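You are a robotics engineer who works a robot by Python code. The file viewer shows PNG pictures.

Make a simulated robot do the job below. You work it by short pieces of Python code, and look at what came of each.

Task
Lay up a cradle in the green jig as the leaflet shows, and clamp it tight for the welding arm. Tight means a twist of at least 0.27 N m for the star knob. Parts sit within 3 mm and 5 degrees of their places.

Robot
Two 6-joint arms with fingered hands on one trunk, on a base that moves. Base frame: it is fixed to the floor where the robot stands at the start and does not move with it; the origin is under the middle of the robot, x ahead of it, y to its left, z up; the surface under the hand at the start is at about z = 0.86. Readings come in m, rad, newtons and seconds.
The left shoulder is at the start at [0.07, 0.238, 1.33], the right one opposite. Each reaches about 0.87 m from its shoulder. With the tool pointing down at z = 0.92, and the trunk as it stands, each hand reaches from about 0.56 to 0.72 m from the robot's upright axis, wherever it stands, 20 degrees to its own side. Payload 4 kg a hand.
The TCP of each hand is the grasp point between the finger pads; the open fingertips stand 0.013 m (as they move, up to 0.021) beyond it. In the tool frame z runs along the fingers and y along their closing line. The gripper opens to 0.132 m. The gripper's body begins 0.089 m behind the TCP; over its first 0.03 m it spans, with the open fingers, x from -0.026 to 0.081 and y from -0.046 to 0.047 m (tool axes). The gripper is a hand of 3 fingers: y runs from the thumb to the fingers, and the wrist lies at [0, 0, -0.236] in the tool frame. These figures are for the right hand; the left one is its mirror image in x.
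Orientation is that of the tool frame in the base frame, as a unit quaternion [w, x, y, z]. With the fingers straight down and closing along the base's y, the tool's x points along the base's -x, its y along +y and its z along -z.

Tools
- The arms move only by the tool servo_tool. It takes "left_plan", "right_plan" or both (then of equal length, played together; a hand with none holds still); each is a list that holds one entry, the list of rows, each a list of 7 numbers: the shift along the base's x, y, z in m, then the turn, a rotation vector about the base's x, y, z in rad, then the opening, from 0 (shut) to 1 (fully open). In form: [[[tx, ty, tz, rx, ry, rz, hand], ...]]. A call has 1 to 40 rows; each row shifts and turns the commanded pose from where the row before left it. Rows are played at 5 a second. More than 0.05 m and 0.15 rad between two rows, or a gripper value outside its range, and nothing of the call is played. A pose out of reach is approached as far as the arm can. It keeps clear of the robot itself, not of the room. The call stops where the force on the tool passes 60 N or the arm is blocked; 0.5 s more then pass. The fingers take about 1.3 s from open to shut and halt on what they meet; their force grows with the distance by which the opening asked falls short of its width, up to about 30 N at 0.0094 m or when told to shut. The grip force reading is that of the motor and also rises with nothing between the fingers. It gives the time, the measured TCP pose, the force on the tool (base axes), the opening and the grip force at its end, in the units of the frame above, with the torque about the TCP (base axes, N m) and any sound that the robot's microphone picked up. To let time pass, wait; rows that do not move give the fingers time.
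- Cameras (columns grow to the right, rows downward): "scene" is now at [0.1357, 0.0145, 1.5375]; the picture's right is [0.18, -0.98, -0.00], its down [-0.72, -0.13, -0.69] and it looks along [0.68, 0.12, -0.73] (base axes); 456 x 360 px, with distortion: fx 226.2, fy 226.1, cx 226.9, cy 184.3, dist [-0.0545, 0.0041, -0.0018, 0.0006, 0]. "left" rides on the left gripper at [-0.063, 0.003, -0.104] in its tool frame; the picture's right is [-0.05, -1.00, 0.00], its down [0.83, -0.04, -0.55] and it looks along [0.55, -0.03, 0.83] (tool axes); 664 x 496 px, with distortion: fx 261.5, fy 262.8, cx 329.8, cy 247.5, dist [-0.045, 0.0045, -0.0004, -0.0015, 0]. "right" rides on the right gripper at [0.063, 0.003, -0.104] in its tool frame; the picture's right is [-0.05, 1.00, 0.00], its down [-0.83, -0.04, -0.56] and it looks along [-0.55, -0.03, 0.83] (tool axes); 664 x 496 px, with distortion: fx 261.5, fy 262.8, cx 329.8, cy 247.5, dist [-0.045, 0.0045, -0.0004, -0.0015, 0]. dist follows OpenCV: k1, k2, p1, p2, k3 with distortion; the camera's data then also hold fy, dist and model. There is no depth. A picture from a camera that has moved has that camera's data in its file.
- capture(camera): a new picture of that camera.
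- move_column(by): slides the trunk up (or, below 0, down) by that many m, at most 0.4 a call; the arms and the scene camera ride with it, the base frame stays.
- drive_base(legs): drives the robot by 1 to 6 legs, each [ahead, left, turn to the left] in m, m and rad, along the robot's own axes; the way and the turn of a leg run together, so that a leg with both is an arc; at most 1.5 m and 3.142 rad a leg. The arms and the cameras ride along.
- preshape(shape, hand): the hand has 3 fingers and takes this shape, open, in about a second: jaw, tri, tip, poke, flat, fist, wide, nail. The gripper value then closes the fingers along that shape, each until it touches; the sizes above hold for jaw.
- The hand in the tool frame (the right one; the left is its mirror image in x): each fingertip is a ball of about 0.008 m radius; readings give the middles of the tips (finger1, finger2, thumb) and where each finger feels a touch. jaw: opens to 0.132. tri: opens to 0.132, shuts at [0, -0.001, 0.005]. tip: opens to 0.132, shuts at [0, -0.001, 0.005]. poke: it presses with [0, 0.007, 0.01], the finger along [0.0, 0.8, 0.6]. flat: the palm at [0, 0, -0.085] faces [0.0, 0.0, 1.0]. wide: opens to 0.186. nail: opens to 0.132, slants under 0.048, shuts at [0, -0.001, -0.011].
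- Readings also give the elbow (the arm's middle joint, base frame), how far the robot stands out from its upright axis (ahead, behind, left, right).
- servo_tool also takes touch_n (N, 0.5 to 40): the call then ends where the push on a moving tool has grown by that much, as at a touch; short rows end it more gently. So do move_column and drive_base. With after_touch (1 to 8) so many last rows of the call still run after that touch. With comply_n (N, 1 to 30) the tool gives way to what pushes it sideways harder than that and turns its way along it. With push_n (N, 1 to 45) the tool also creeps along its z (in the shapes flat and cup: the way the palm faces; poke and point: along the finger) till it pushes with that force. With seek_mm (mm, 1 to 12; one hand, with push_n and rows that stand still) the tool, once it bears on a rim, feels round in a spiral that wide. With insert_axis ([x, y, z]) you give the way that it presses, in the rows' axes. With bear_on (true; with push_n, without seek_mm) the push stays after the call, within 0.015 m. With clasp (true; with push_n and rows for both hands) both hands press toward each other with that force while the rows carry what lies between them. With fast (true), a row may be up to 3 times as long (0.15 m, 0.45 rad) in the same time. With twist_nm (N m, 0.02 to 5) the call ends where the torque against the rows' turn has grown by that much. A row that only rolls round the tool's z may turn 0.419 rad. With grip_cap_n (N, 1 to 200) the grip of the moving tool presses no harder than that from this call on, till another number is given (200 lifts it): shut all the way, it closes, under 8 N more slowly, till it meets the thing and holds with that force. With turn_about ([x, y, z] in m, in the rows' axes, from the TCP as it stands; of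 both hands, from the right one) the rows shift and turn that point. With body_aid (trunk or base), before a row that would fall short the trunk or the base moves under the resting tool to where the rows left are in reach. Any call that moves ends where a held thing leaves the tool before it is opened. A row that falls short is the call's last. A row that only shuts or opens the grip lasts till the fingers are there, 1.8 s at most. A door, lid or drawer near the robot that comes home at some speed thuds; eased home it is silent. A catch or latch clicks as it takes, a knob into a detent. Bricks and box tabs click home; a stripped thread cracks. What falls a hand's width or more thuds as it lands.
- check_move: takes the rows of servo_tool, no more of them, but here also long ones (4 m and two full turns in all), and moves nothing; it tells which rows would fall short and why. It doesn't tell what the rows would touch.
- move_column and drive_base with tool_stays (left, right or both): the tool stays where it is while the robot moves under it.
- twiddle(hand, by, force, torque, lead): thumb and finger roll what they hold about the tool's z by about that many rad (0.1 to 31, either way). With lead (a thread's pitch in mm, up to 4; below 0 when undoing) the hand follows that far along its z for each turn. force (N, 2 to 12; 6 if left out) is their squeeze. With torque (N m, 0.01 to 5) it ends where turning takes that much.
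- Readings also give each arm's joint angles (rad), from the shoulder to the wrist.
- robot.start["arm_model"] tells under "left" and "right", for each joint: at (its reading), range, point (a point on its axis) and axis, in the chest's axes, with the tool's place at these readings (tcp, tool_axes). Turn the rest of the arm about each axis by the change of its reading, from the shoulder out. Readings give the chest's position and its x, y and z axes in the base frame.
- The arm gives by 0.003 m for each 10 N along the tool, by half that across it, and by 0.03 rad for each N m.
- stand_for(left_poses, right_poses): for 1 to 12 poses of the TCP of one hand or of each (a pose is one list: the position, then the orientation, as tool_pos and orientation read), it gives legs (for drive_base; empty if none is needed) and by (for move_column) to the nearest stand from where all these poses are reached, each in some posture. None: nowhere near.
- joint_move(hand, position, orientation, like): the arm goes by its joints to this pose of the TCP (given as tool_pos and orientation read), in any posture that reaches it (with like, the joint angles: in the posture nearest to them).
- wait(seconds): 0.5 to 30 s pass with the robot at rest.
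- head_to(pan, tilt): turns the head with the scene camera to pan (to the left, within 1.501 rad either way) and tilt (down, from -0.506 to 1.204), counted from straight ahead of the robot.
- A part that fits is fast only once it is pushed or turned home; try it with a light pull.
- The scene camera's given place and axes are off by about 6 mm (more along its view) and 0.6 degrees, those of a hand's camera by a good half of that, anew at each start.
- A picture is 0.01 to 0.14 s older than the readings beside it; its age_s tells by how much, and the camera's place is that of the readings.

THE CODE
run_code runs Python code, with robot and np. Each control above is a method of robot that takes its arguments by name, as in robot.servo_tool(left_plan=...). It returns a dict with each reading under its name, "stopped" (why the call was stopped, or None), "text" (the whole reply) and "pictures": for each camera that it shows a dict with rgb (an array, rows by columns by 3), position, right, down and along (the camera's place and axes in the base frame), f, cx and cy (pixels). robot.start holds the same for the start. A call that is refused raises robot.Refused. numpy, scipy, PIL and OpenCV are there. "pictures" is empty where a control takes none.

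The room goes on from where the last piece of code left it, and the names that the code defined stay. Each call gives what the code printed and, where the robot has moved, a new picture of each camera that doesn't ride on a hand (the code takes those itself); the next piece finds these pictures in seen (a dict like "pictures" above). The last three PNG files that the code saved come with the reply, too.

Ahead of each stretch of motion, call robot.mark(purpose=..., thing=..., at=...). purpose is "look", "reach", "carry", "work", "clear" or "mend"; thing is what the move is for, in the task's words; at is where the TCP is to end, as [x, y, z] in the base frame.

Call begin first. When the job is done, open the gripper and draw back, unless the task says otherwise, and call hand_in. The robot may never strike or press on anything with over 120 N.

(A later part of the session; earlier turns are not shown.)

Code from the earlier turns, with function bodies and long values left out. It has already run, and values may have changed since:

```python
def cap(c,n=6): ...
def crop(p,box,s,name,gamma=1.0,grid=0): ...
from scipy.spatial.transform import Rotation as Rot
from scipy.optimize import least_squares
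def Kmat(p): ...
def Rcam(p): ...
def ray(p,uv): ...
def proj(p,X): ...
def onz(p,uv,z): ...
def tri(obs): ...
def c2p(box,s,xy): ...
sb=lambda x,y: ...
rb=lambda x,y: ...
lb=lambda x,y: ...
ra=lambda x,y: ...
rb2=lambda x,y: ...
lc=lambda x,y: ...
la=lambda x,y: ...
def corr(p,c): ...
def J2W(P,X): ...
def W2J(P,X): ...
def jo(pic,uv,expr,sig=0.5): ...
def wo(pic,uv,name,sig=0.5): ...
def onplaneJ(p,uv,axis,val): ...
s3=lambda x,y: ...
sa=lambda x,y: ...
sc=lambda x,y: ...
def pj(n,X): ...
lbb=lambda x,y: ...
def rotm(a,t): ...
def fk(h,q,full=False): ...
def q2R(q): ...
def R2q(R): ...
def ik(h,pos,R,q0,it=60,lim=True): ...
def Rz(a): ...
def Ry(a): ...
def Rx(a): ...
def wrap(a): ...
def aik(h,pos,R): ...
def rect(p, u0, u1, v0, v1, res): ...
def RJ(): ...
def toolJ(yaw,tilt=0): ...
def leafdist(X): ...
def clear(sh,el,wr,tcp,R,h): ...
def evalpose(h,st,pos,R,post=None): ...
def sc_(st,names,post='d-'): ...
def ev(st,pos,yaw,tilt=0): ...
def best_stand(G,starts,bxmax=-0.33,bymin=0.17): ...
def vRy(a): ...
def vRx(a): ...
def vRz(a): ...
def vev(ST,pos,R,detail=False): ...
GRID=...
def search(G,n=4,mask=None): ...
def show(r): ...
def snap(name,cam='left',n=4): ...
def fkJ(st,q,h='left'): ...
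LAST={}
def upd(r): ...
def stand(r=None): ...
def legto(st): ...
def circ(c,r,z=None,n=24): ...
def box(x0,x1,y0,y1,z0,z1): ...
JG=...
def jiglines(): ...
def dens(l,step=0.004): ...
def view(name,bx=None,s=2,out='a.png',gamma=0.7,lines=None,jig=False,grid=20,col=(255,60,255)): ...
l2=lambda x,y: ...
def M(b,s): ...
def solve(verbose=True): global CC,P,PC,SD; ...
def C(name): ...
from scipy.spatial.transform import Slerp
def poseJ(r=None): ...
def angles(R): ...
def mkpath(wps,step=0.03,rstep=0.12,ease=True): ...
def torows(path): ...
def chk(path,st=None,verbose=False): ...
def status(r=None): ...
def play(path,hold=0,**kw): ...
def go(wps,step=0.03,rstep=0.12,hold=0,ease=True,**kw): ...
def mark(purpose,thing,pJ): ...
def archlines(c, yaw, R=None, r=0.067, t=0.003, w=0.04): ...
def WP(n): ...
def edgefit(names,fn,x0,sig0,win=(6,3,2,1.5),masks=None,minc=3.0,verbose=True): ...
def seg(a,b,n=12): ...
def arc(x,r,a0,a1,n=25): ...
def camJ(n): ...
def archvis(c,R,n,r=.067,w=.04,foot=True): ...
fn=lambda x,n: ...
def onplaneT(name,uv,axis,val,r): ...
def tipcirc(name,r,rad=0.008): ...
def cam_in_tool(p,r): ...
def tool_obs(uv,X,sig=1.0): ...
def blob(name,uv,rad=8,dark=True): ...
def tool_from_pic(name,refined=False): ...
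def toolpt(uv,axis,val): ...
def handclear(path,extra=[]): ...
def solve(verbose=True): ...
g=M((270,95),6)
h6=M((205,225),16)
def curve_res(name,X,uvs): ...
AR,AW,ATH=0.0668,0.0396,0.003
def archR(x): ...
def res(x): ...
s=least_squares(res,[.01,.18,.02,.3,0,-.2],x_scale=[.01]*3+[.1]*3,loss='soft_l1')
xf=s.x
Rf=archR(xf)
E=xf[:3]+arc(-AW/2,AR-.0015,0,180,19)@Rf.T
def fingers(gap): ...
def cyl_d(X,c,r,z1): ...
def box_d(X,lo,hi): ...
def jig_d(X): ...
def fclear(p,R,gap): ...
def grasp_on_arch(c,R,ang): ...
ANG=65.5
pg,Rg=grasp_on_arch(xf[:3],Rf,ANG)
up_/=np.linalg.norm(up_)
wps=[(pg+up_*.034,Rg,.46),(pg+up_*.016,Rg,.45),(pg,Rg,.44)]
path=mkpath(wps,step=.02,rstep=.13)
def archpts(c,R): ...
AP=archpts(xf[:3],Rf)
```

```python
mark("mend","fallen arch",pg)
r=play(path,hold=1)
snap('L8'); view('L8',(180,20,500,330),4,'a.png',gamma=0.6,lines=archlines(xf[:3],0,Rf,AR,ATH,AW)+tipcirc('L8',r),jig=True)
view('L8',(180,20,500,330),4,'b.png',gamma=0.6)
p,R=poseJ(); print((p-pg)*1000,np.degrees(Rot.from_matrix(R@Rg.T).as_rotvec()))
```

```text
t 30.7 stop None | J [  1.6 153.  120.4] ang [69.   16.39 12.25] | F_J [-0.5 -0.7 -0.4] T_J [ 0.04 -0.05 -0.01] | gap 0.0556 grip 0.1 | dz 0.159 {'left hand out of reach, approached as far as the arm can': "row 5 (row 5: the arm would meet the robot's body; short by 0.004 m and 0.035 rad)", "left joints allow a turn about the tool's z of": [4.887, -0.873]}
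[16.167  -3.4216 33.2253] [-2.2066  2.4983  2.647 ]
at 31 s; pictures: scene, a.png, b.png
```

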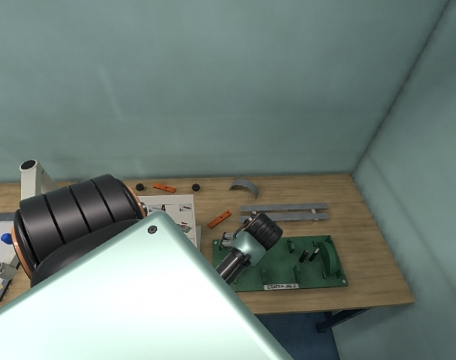

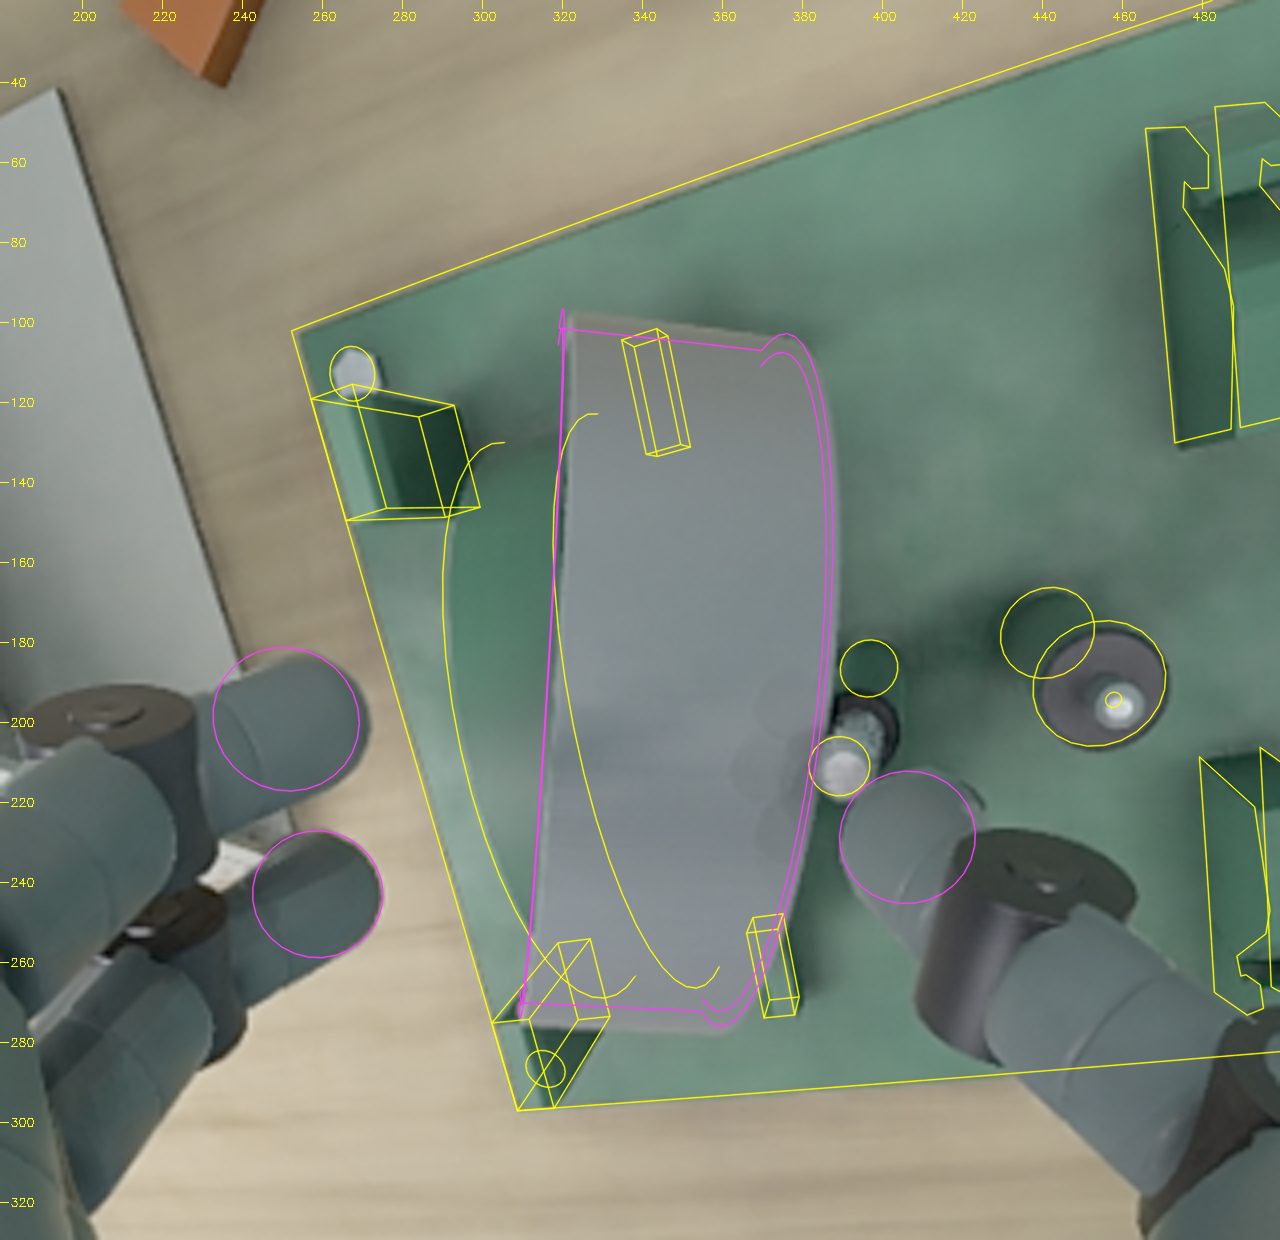

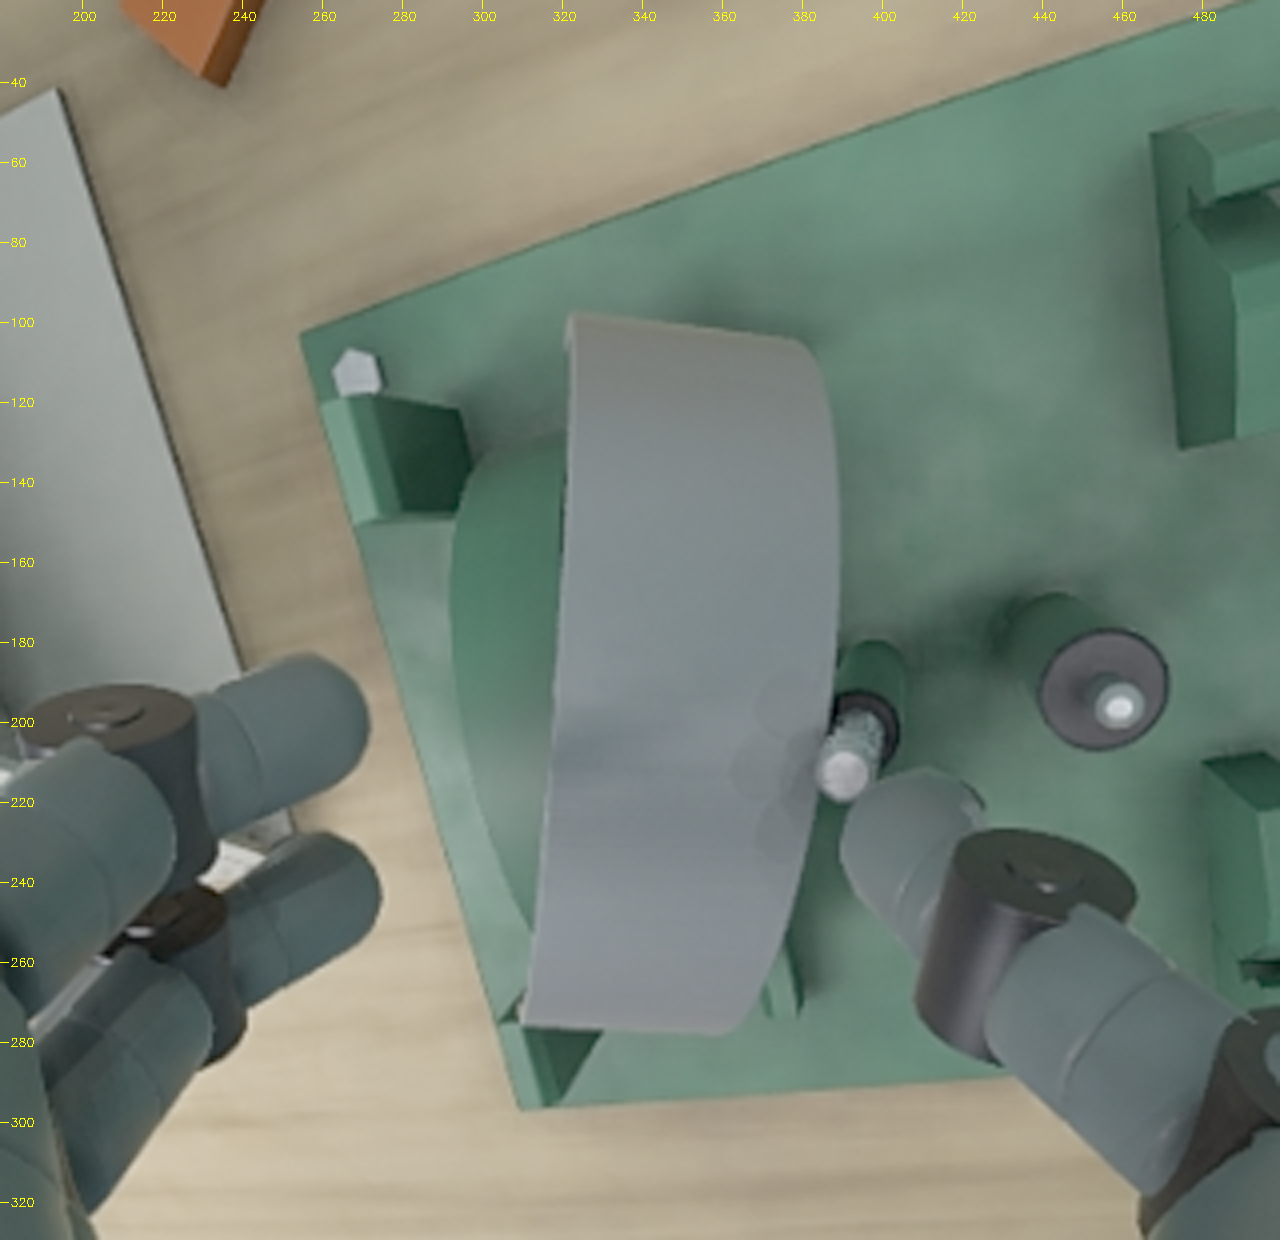

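```python
print(LAST['left_joint angles'])
_vev=vev
def vev(ST,pos,R,detail=False):
    m,q,d=_vev(ST,pos,R,True); m=np.minimum(m,q[:,1]+0.13)
    return (m,q,d) if detail else m
def search2(G,n=5,grid=None,cur=0.0):
    grid=GRID if grid is None else grid
    V=np.array([vev(grid,g[0],g[1]) for g in G]); s0=stand()
    m=V.min(0)-cur*(np.linalg.norm(grid[:,:2]-s0[:2],axis=1)+0.3*np.abs(grid[:,2]-s0[2])+np.abs(grid[:,3]-s0[3]))
    for i in np.argsort(-m)[:n]: print(np.round(grid[i],2),round(np.degrees(grid[i,2])),np.round(V[:,i],2))
    print()
p2,R2=grasp_on_arch(np.array([0,.1847,0]),Rz(np.pi/2),ANG)
Gm=[poseJ(),(pg,Rg),(pg+[0,0,.03],Rg),(p2,R2),(p2+[0,0,.055],R2)]
Ga1=[([.350,.093,.057],toolJ(-25)),([.33,.09,.11],toolJ(-25))]
GsR=[([0,-.1847,.069],toolJ(-90)),([0,-.1847,.15],toolJ(-90))]
search2(Gm,cur=0.2); search2(Gm+Ga1); search2(Ga1+GsR); search2(Gm+Ga1+GsR)
```

```text
[-0.222, -0.159, 0.0, 2.028, -0.517, -1.751, 1.986]
[-0.56  0.14 -0.77  0.16] -44 [0.28 0.36 0.31 0.44 0.36]
[-0.56  0.16 -0.77  0.16] -44 [0.27 0.29 0.3  0.47 0.43]
[-0.54  0.14 -0.77  0.16] -44 [0.27 0.31 0.3  0.44 0.36]
[-0.52  0.14 -0.77  0.16] -44 [0.26 0.26 0.28 0.45 0.32]
[-0.54  0.16 -0.84  0.16] -48 [0.25 0.36 0.28 0.35 0.27]

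[-0.4   0.16 -1.05  0.16] -60 [0.21 0.13 0.13 0.17 0.12 0.22 0.38]
[-0.4   0.18 -1.12  0.16] -64 [0.21 0.16 0.17 0.11 0.12 0.24 0.38]
[-0.4   0.2  -1.12  0.16] -64 [0.22 0.11 0.1  0.14 0.13 0.2  0.39]
[-0.4   0.14 -0.98  0.16] -56 [0.21 0.11 0.1  0.2  0.12 0.19 0.37]
[-0.4   0.22 -1.19  0.16] -68 [0.2  0.15 0.16 0.09 0.13 0.21 0.36]

[-0.38  0.32 -1.4   0.16] -80 [0.23 0.24 0.22 0.23]
[-0.36  0.36 -1.47  0.16] -84 [0.27 0.21 0.25 0.26]
[-0.38  0.36 -1.4   0.12] -80 [0.27 0.26 0.21 0.21]
[-0.36  0.38 -1.47  0.16] -84 [0.21 0.27 0.2  0.25]
[-0.34  0.38 -1.47  0.16] -84 [0.32 0.25 0.2  0.21]

[-0.4   0.22 -1.19  0.16] -68 [0.2  0.15 0.16 0.09 0.13 0.21 0.36 0.09 0.08]
[-0.4   0.28 -1.26  0.16] -72 [0.13 0.13 0.13 0.09 0.07 0.1  0.39 0.13 0.13]
[-0.4   0.24 -1.19  0.16] -68 [0.17 0.11 0.1  0.1  0.09 0.16 0.4  0.08 0.07]
[-0.4   0.26 -1.26  0.16] -72 [0.15 0.17 0.17 0.06 0.12 0.16 0.34 0.14 0.14]
[-0.38  0.18 -1.19  0.16] -68 [0.17 0.13 0.13 0.05 0.04 0.39 0.22 0.07 0.06]
at 31 s; pictures: none, as the robot has not moved
```

```python
STB=np.array([-.40,.245,np.radians(-70.5),.16])
print([np.round(vev(STB,*g_)[0],2) for g_ in Gm+Ga1+GsR],legto(STB))
def drive(st,**kw):
    r=robot.drive_base(legs=[legto(st)],**kw)
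    for k in list(LAST):
        if k not in robot.start: del LAST[k]
    upd(r); status(r); print('stand',stand(),np.degrees(stand()[2])); return r
mark("mend","fallen arch",pg)
r=drive(STB,tool_stays='left')
snap('L9'); view('L9',(180,20,500,330),4,'a.png',gamma=0.6,lines=archlines(xf[:3],0,Rf,AR,ATH,AW),jig=True)
```

```text
[np.float64(0.17), np.float64(0.16), np.float64(0.16), np.float64(0.07), np.float64(0.13), np.float64(0.18), np.float64(0.35), np.float64(0.12), np.float64(0.12)] [0.014946612526381683, 0.03616772045389633, -0.34118525107548314]
t 34.2 stop None | J [  1.5 153.3 120.8] ang [68.5  16.58 12.25] | F_J [ 0.5 -0.   1.1] T_J [ 0.01  0.02 -0.01] | gap 0.0556 grip 0.1 | dz 0.161 {}
stand [-0.4006  0.2469 -1.2314  0.1605] -70.5562291339224
at 34 s; pictures: scene, a.png
```

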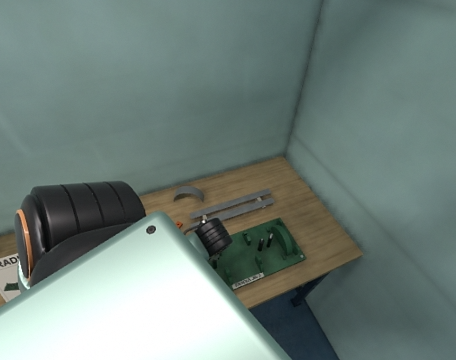

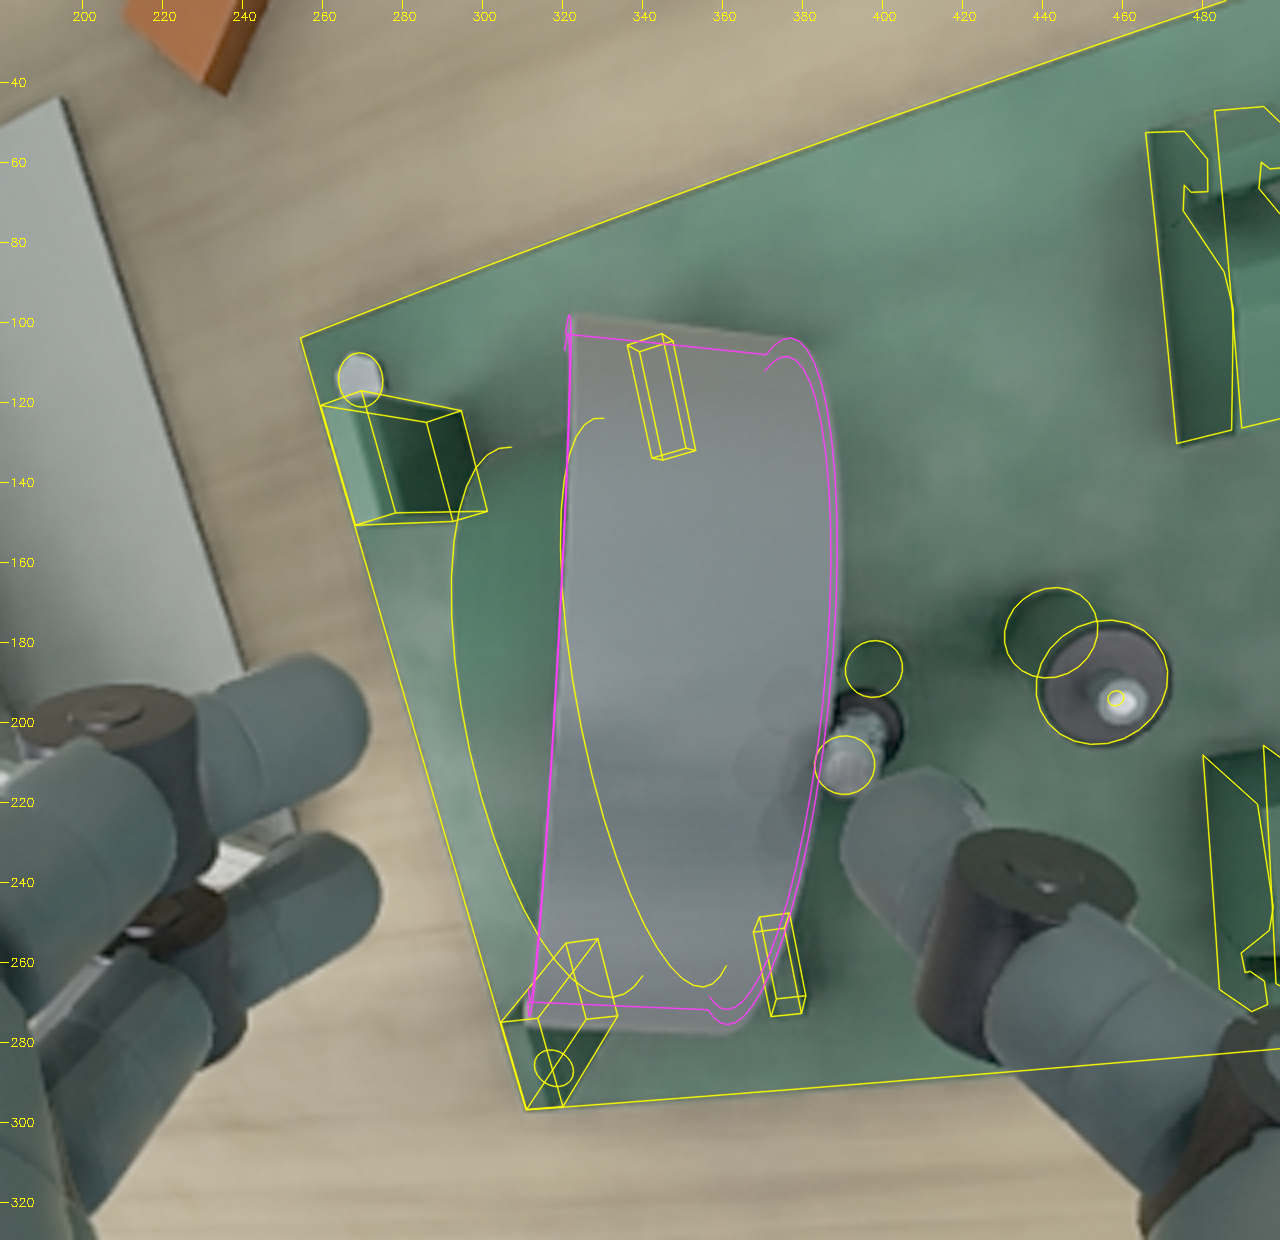

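```python
k9=M((180,20),4)
res0=res
def res2(x):
    R=archR(x); T=lambda l:x[:3]+np.atleast_2d(l)@R.T
    o=[res0(x),curve_res('L9',T(arc(-AW/2,AR,0,180,200)),[k9(*q) for q in [(812,355),(838,450),(841,600),(832,740),(808,850),(775,960),(745,1022)]]),
       curve_res('L9',T(arc(AW/2,AR,0,180,200)),[k9(*q) for q in [(572,420),(565,600),(550,790),(535,960)]])]
    return np.concatenate(o)
s=least_squares(res2,xf,x_scale=[.01]*3+[.1]*3,loss='soft_l1'); print(s.x-xf,np.round(s.fun[-11:],1)); xf=s.x; Rf=archR(xf)
pg,Rg=grasp_on_arch(xf[:3],Rf,ANG)
def cm(path):
    t=robot.check_move(left_plan=[torows(path)])['text']; ok=t.startswith('every row is in reach')
    if not ok: print(t[:600])
    return ok
def go(wps,step=0.03,rstep=0.12,hold=0,ease=True,**kw):
    path=mkpath(wps,step,rstep,ease); chk(path)
    if not cm(path): raise RuntimeError('out of reach')
    return play(path,hold,**kw)
r=go([(pg+up_*.018,Rg,.45),(pg,Rg,.44)],step=.015,hold=1)
snap('L10'); view('L10',(180,20,500,330),4,'a.png',gamma=0.6,lines=archlines(xf[:3],0,Rf,AR,ATH,AW)+tipcirc('L10',r),jig=True)
p,R=poseJ(); print((p-pg)*1000,np.degrees(Rot.from_matrix(R@Rg.T).as_rotvec()))
```

```text
[-0.0005 -0.0003 -0.0005 -0.0006  0.0184 -0.0002] [-0.  -0.8 -0.8 -1.5 -0.2  0.3 -1.   0.1 -0.3  0.4  0.8]
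rows 5 min margin 0.178 at 0 min clearance 0.189 max dq 0.08
t 35.9 stop None | J [-13.8 155.1  86.1] ang [65.66 18.54 13.66] | F_J [-0.4 -0.5 -0.1] T_J [ 0.   -0.02 -0.02] | gap 0.0584 grip 0.2 | dz 0.161 {"left joints allow a turn about the tool's z of": [5.411, -0.524]}
[ 0.0414 -0.7511 -0.9194] [-0.0426  0.0384 -0.0306]
at 36 s; pictures: scene, a.png
```

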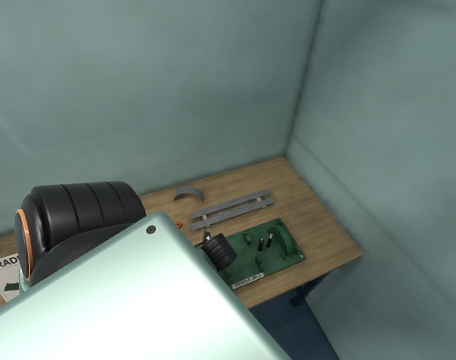

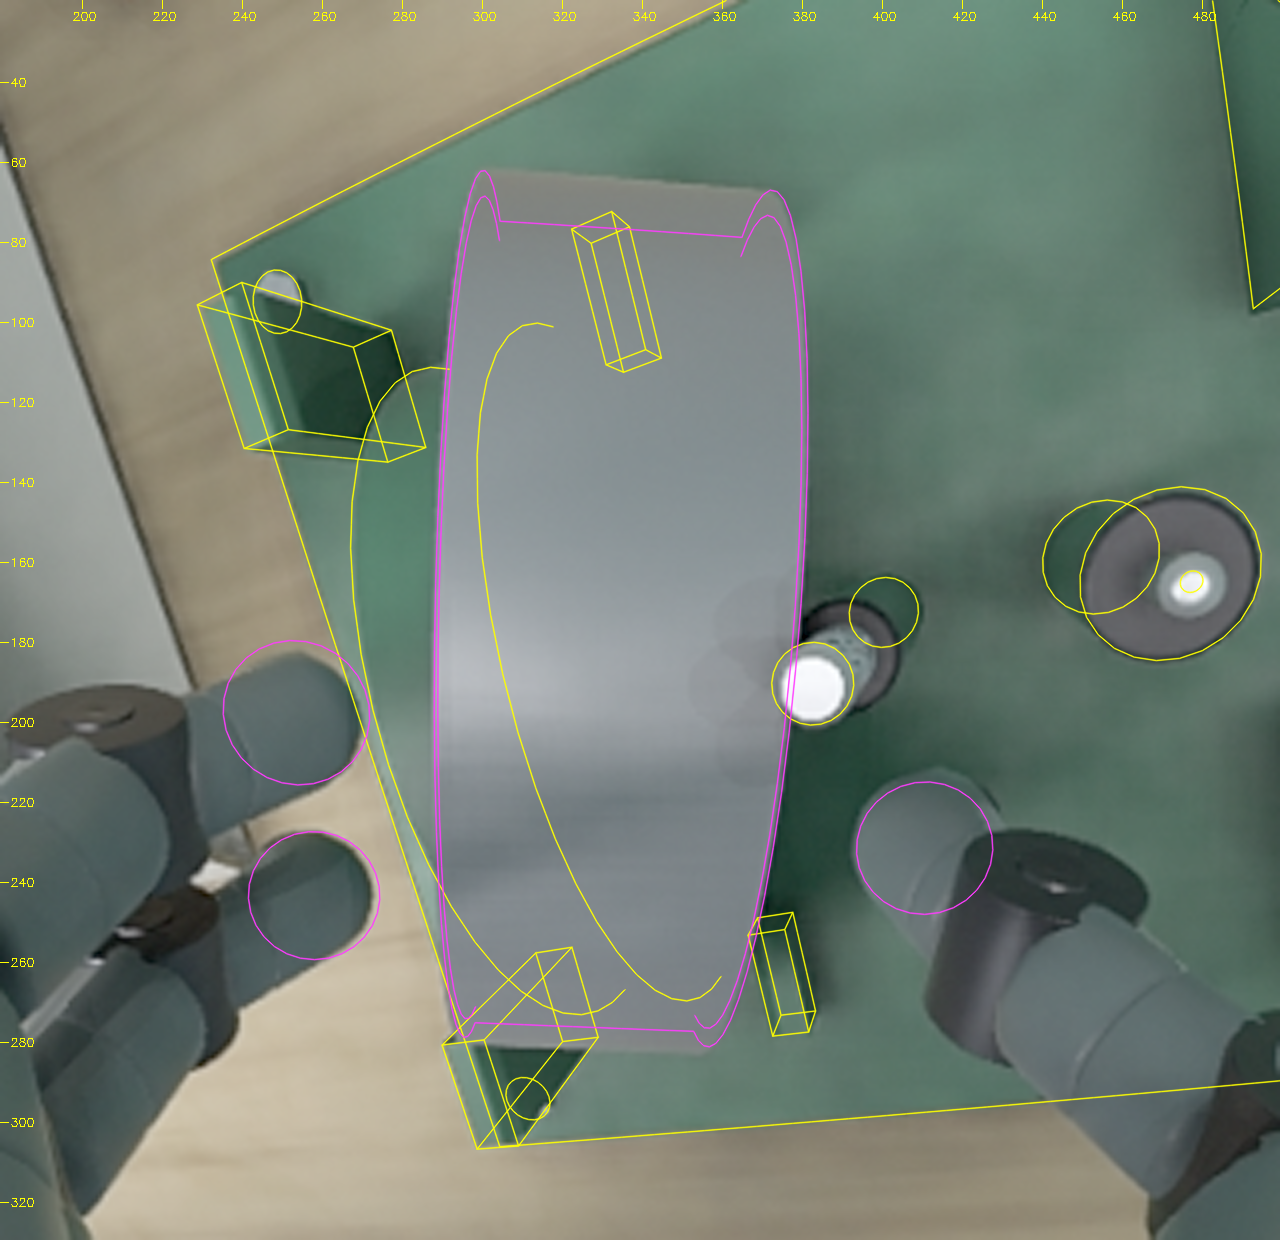

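```python
def grip(o=0.0,hold=1,**kw):
    p,R=poseJ(); return play([(p,R,o)],hold=hold,**kw)
r=grip(0.0,hold=2,grip_cap_n=22); print(r.get('left_touch'),r.get('left_mean force'))
snap('L11')
fn6=lambda x,n:archvis(x[:3],archR(x),n,AR,AW,foot=False)
FM=[(255,175,302,265),(360,165,410,250)]
x11=edgefit(['L11'],fn6,xf,[.002]*3+[.02]*3,win=(4,2,1.5),masks={'L11':FM})
print(x11-xf)
view('L11',(180,20,500,330),4,'a.png',gamma=0.6,lines=fn6(x11,'L11'))
pT,RT_=tool_from_pic('L11')
AT=RT_.T@(x11[:3]-pT); ART=RT_.T@archR(x11); print(AT*1000,ART)
def tool_for(c,R,AT_=None,ART_=None):
    AT_=AT if AT_ is None else AT_; ART_=ART if ART_ is None else ART_
    Rt=R@ART_.T; return np.array(c)-Rt@AT_,Rt
def aclear(path):
    for p,R,o in path:
        D=jig_d(archpts(p+R@AT,R@ART)); print(np.round((p+R@AT)*1000),{k:round(float(v.min()*1000),1) for k,v in D.items() if v.min()<0.012},fclear(p,R,.036))
c0,R0_=x11[:3],archR(x11); Rl=Rz(np.pi/2)
Rm=Slerp([0,1],Rot.from_matrix([R0_,Rl]))(0.4).as_matrix()
wps=[tool_for(c0+[0,.001,.012],R0_)+(0,),tool_for([.004,.179,.047],Rm)+(0,),tool_for([0,.1838,.052],Rl)+(0,)]
path=mkpath(wps,step=.012,rstep=.08); chk(path); cm(path); aclear(path); handclear(path)
```

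```text
t 37.6 stop None | J [-13.5 155.1  86.1] ang [65.66 18.54 13.66] | F_J [1.8 0.1 0.2] T_J [-0.   -0.01 -0.02] | gap 0.0357 grip 21.9 | dz 0.161 {'left_mean force': [0.05, 0.22, 0.01], 'left_touch': [[-0.0106, 0.021, 0.0056], [0.0128, 0.0218, 0.0052], [0.0004, -0.0192, 0.0042]], 'right_mean force': [-0.02, 0.15, 0.0], "left joints allow a turn about the tool's z of": [5.411, -0.524]}
[[-0.0106, 0.021, 0.0056], [0.0128, 0.0218, 0.0052], [0.0004, -0.0192, 0.0042]] [0.05, 0.22, 0.01]
fit [ 0.0071  0.1723  0.0248  0.3718  0.153  -0.3102] ± [0.0001 0.0002 0.0003 0.0057 0.0197 0.0043] n [50] med res px 0.33
[-0.0004  0.0002  0.0012  0.0009  0.0019 -0.0133]
[ 1.332   0.0189 66.1736] [[-0.0126  0.9094 -0.4157]
 [ 0.9999  0.0121 -0.0039]
 [ 0.0015 -0.4157 -0.9095]]
rows 10 min margin 0.112 at 9 min clearance 0.203 max dq 0.07
[  6. 172.  29.] {'stud': -0.6, 'saddle': 4.2, 'ostop': 2.7, 'istop': 5.8, 'plate': 8.7} {'stud': 8.8}
[  7. 173.  37.] {'stud': 1.0, 'saddle': 9.0, 'ostop': 9.5} {'stud': 8.6}
[  6. 175.  40.] {'stud': 6.4, 'saddle': 11.4, 'ostop': 9.9} {'stud': 10.5}
[  5. 177.  44.] {'ostop': 10.7} {'stud': 13.1}
[  4. 179.  47.] {'ostop': 11.4} {'stud': 16.7}
[  3. 180.  48.] {'ostop': 10.0} {'stud': 19.6}
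[  2. 181.  49.] {'ostop': 9.0} {}
[  1. 182.  50.] {'ostop': 7.5} {}
[  0. 183.  51.] {'ostop': 6.4} {}
[  0. 184.  52.] {'ostop': 6.5} {}
hand-leaflet clearance 0.088 at 5
at 38 s; pictures: scene, a.png
```

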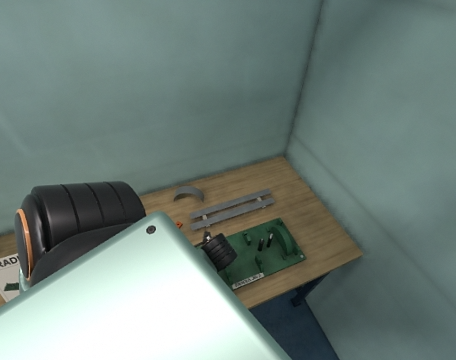

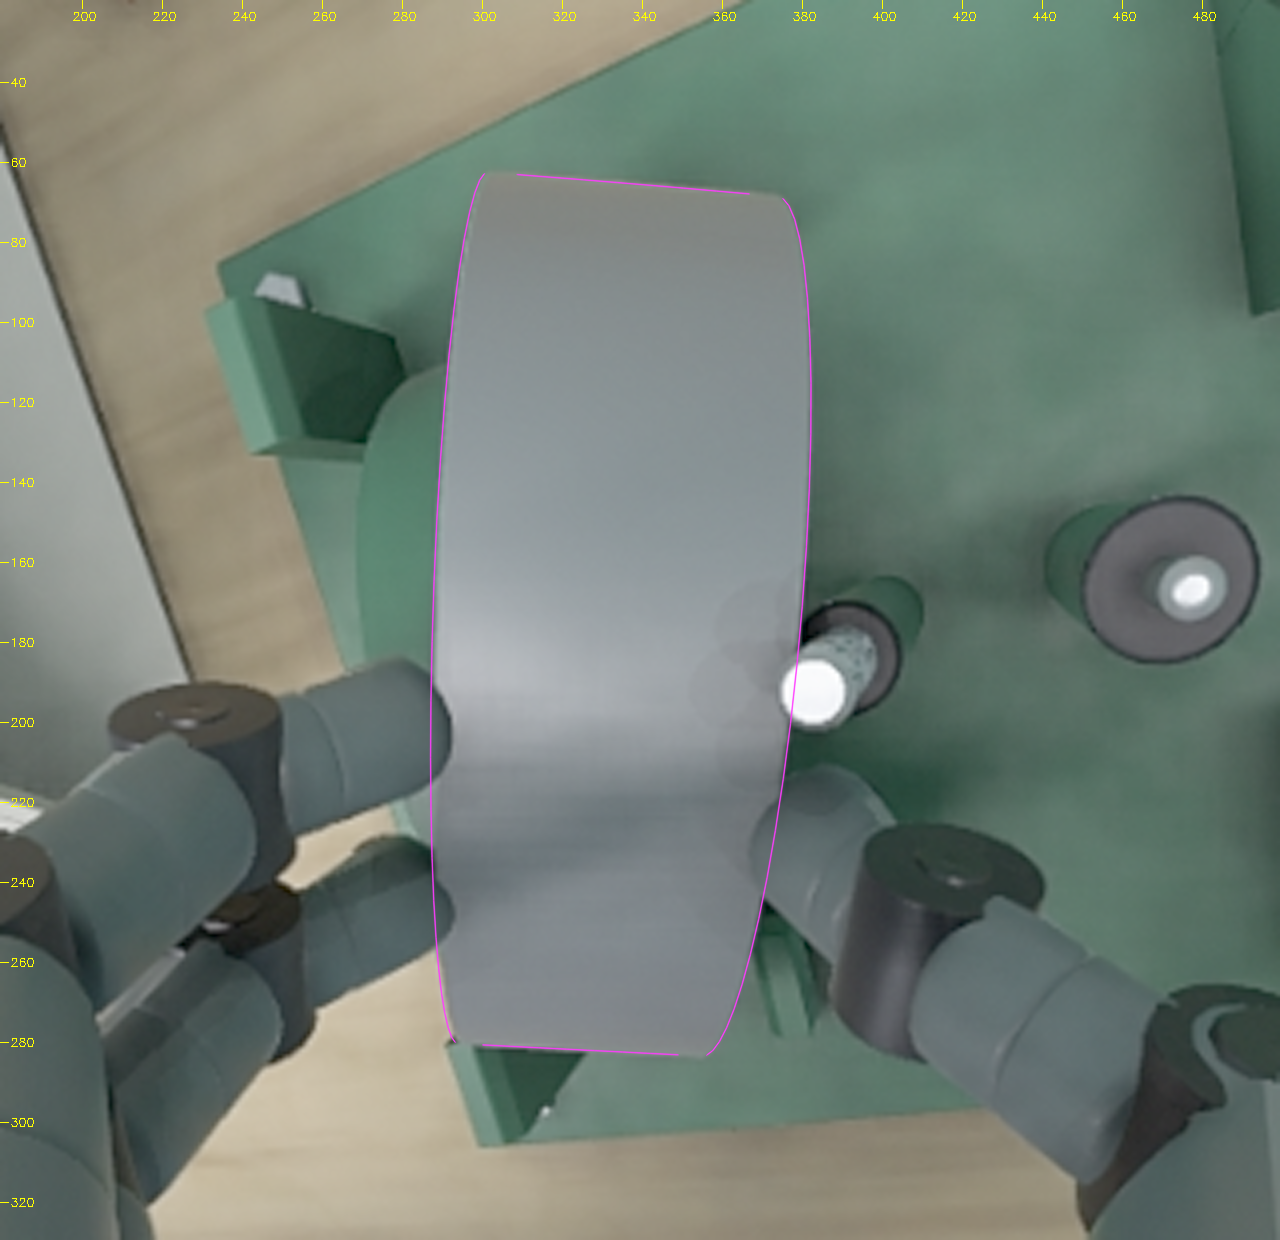

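```python
mark("mend","fallen arch, onto the left saddle",tool_for([0,.1845,0],Rl)[0])
r=play(path,hold=3); print(r.get('left_touch'),r.get('left_mean force'))
snap('L12'); pT,RT_=tool_from_pic('L12')
view('L12',(180,0,520,330),4,'a.png',gamma=0.6,lines=archlines(pT+RT_@AT,0,RT_@ART,AR,ATH,AW),jig=True)
view('L12',(180,0,520,330),4,'b.png',gamma=0.6)
```

```text
t 40.3 stop None | J [-26.2 183.8 113.9] ang [90.95 24.7   0.04] | F_J [ 0.4 -0.1 -3.2] T_J [ 0.03  0.05 -0.02] | gap 0.0357 grip 22.0 | dz 0.161 {'left_mean force': [0.26, 0.19, -2.54], 'left_touch': [[-0.0112, 0.0217, 0.006], [0.0114, 0.0209, 0.0054], [-0.0001, -0.0194, 0.0036]], 'right_mean force': [-0.12, -0.05, 0.09], "left joints allow a turn about the tool's z of": [5.76, 0.0]}
[[-0.0112, 0.0217, 0.006], [0.0114, 0.0209, 0.0054], [-0.0001, -0.0194, 0.0036]] [0.26, 0.19, -2.54]
at 40 s; pictures: scene, a.png, b.png
```

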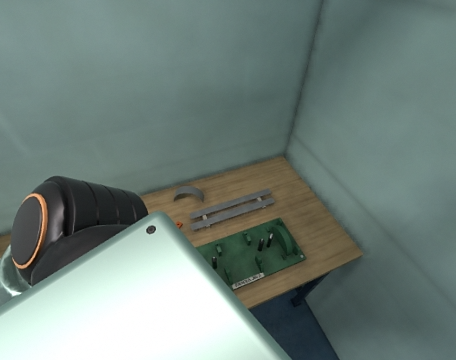

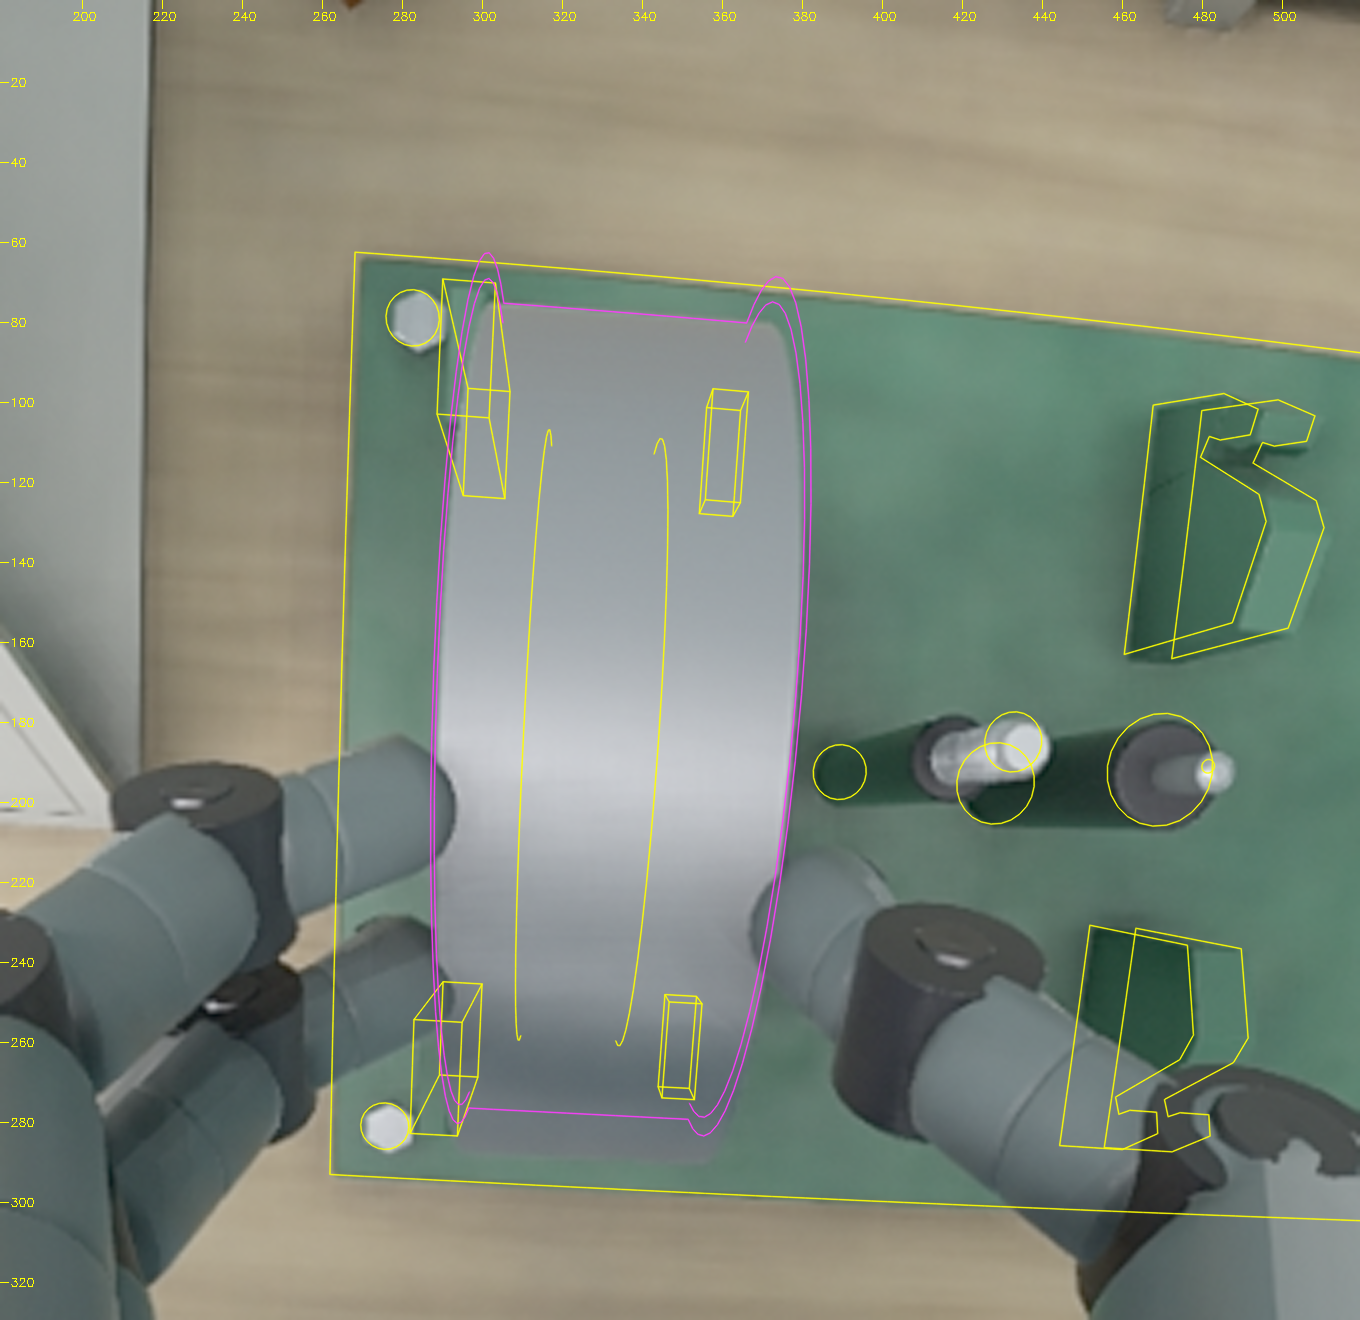

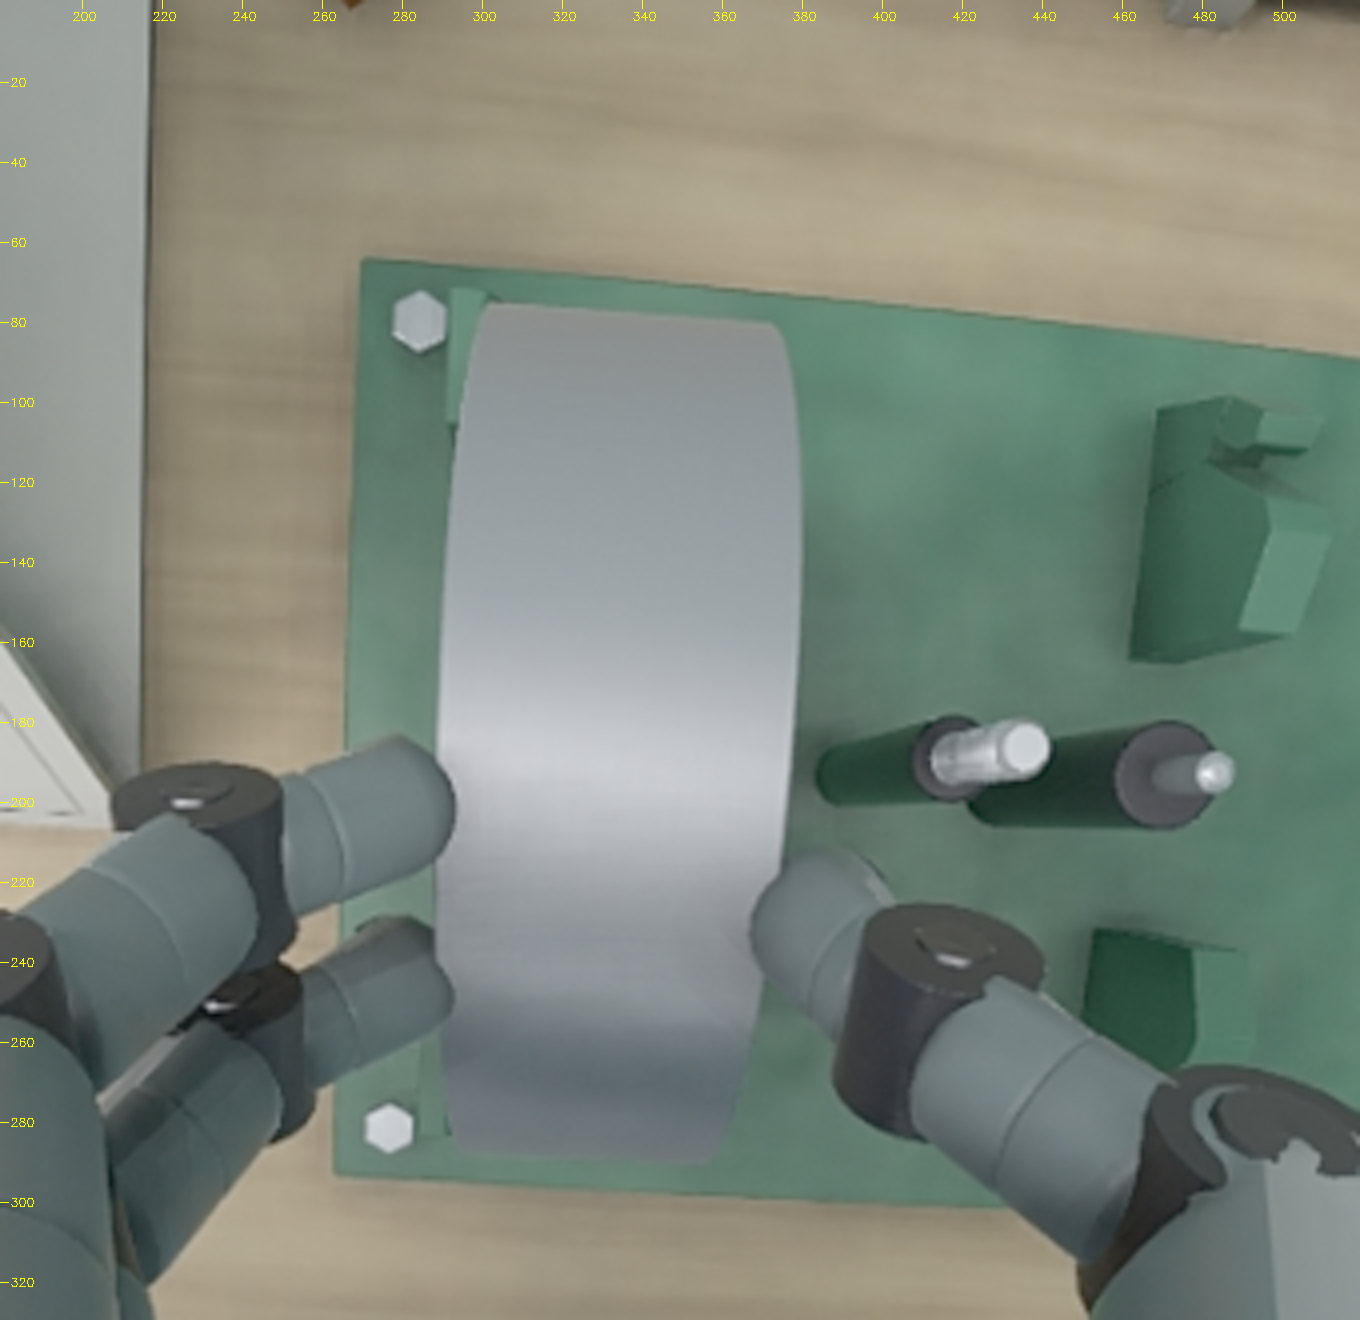

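```python
f=M((180,0),4); n='L12'
jo(n,f(420,321),'bx,by,bz',.3);jo(n,f(388,1128),'-bx,by,bz',.3);jo(n,f(362,258),'px,py,0');jo(n,f(333,1175),'-px,py,0');jo(n,f(1025,748),'0,sy,sz',.3);jo(n,f(1215,773),'0,ny,nz',.4);jo(n,f(1168,775),'0,ny,hz',.3)
jo(n,f(1129,659),'qx0,qy+qt,0');jo(n,f(1158,409),'qx1,qy+qt,0');jo(n,f(1239,631),'qx0,qy+qt,qz0');jo(n,f(1093,929),'-qx0,qy+qt,0');jo(n,f(1194,948),'-qx0,qy+qt,qz0');jo(n,f(451,287),'x1,o1,oh')
f=M((180,20),4); n='L11'
jo(n,f(813,692),'0,sy,sz',.3);jo(n,f(1191,590),'0,ny,nz',.4);jo(n,f(1170,579),'0,ny,hz',.3);jo(n,f(218,263),'px,py,0');jo(n,f(479,1146),'-px,py,0');jo(n,f(204,312),'x1,o1,oh');jo(n,f(252,455),'x0,o1,oh');jo(n,f(1255,315),'qx0,qy+qt,0')
n='L8'
jo(n,f(357,373),'bx,by,bz',.4);jo(n,f(300,333),'px,py,0');jo(n,f(521,1110),'-px,py,0');jo(n,f(845,773),'0,sy,sz',.3);jo(n,f(1119,707),'0,ny,nz',.4);jo(n,f(1103,688),'0,ny,hz',.3);jo(n,f(1180,449),'qx0,qy+qt,0');jo(n,f(1150,132),'qx1,qy+qt,0');jo(n,f(1202,760),'-qx0,qy+qt,0')
solve()
pT,RT_=tool_from_pic('L12',True)
def heldarch(x,pT=pT,RT_=RT_):
    # x: shift in tool frame, rotation about the grip point in tool frame
    g0=np.array([0,0,.0045]); Q=Rot.from_rotvec(x[3:]).as_matrix()
    return pT+RT_@(g0+Q@(AT-g0)+x[:3]),RT_@Q@ART
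for sg in (1,-1): print(sg,heldarch(np.array([0,0,0,0,sg*.1,0]))[0])
fh=lambda x,n:archvis(*heldarch(x),n,AR,AW,foot=False)
FM=[(255,175,302,265),(360,205,410,250)]
xh=edgefit(['L12'],fh,np.array([0,0,0,0,.1,0]),[.001,.001,.001,.02,.2,.02],win=(7,4,2,1.5),masks={'L12':FM})
c,R=heldarch(xh); print(c*1000,R,np.degrees(Rot.from_matrix(R@Rl.T).as_rotvec()))
view('L12',(180,0,520,330),4,'a.png',gamma=0.6,lines=archlines(c,0,R,AR,ATH,AW)+fh(xh,'L12'),jig=True)
```

```text
big L0 px,py,0 [1.3027 0.703 ]
  big L3 -x1,i1,ih [-1.5294  0.4302]
  big L3 x0,o0,0 [0.4451 1.2943]
  big L3 -x1,o0,0 [-1.5923 -1.9213]
  big L7b qx2,-qy+qt,qz2 [-0.3361  1.8925]
  big L7b -qx0,-qy+qt,0 [-1.2671 -0.2917]
  big L11 0,ny,hz [-0.1596  0.7918]
  big L11 -px,py,0 [5.3793 0.0742]
rms 0.7823190193561487
jx=390.5±0.4 jy=-92.3±0.4 jz=873.8±0.7 jh=284.9±1.4 px=98.8±0.2 py=238.7±0.4 bx=86.0±0.2 by=225.9±0.3 bz=2.5±0.4 sy=127.8±0.2 sz=93.2±0.3 ny=92.0±0.2 nz=80.3±0.3 qy=60.1±0.1 qt=5.6±0.1 qx0=30.3±0.1 qx1=83.3±0.2 qz0=39.3±0.2 qx2=46.9±0.2 qz2=45.6±0.3 s0=174.0±0.4 s1=195.8±0.4 sb=62.9±0.2 i0=156.1±0.3 i1=163.4±0.4 ih=10.0±0.7 o0=206.1±0.5 o1=214.1±0.4 oh=45.0±0.4 x0=52.0±0.2 x1=73.7±0.2 hz=67.2±0.3 zt=-12.0±2.0
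h1 [204.8 201.8  -2.4]; h2 [226.8 173.5  -2.8]; s1r [ 171.4 -255.9    7.9]; s1l [173.1 128.5   6.3]; s1lf [202.2 128.6   7.2]; s2l [226.6 116.8   6.9]; s2lf [256.4 117.    7. ]; k1 [371.5 318.6  10.9]; k2 [383. 586.  11.]; g1 [380.8 462.7  -2.5]; g2 [368.4 428.9  -2.5]; a2n [239.1 369.  -11.5]; a2f [278.8 372.6 -11.9]; lf [170.4 289.7 -13.2]; tp181 [-349.3  238.2 -868.9]; tp182 [-326.6  231.6 -868.8]; tp183 [-359.8  161.7 -869.7]; tp184 [-348.7  240.4 -868.8]; tp185 [-325.9  233.9 -868.8]; tp186 [-360.8  158.5 -869.6]; 
CC left [-1.0363  2.709  -0.9028 -3.6308  2.449  -1.3095] [0.3705 0.397  0.6245 0.9378 1.0727 1.3298]
S0 [-0.  -0.   0.1  0.1  0.  -0.1]; L0 [-0.1 -0.1 -0.4  1.2 -0.   0.2]; R0 [-0.1  0.  -0.  -0.2 -0.2 -0.8]; S3 [-0.   0.1 -0.  -0.5 -0.3  0.2]; L1 [ 0.1  0.2  0.  -1.4  0.4 -0.6]; S4 [ 0.1 -0.  -0.  -0.1  0.3 -0.2]; L2 [ 0.5  0.  -0.1  0.3  1.5  1.5]; L3 [ 0.3  0.3  0.8 -0.4 -0.8  0.9]; L4 [ 0.2 -0.1  0.1 -0.   0.7  0.5]; L5 [-0.4 -0.4 -0.2  1.3 -0.9 -0.3]; T [-0.2  0.2 -0.  -0.3 -0.5  0.6]; L7b [ 0.3  0.4 -0.  -1.9  1.3  0.6]; L8 [-0.3 -0.4 -0.1 -0.4 -0.7 -1.4]; L11 [ 0.3  0.1 -0.2  0.2 -0.2 -0.8]; L12 [-0.8 -0.3  0.2  0.8 -0.5 -1.2]; 
1 [-0.0049  0.1842  0.051 ]
-1 [0.0064 0.1844 0.0559]
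fit [ 0.     -0.0002  0.0005  0.0058  0.0894 -0.0069] ± [0.001  0.0001 0.0002 0.0039 0.0163 0.002 ] n [54] med res px 0.28
[ -4.1094 183.658   50.7125] [[-0.0077 -0.9962  0.0864]
 [ 0.9999 -0.0066  0.0127]
 [-0.0121  0.0865  0.9962]] [-0.7127  4.9594  0.4085]
at 40 s; pictures: a.png
```

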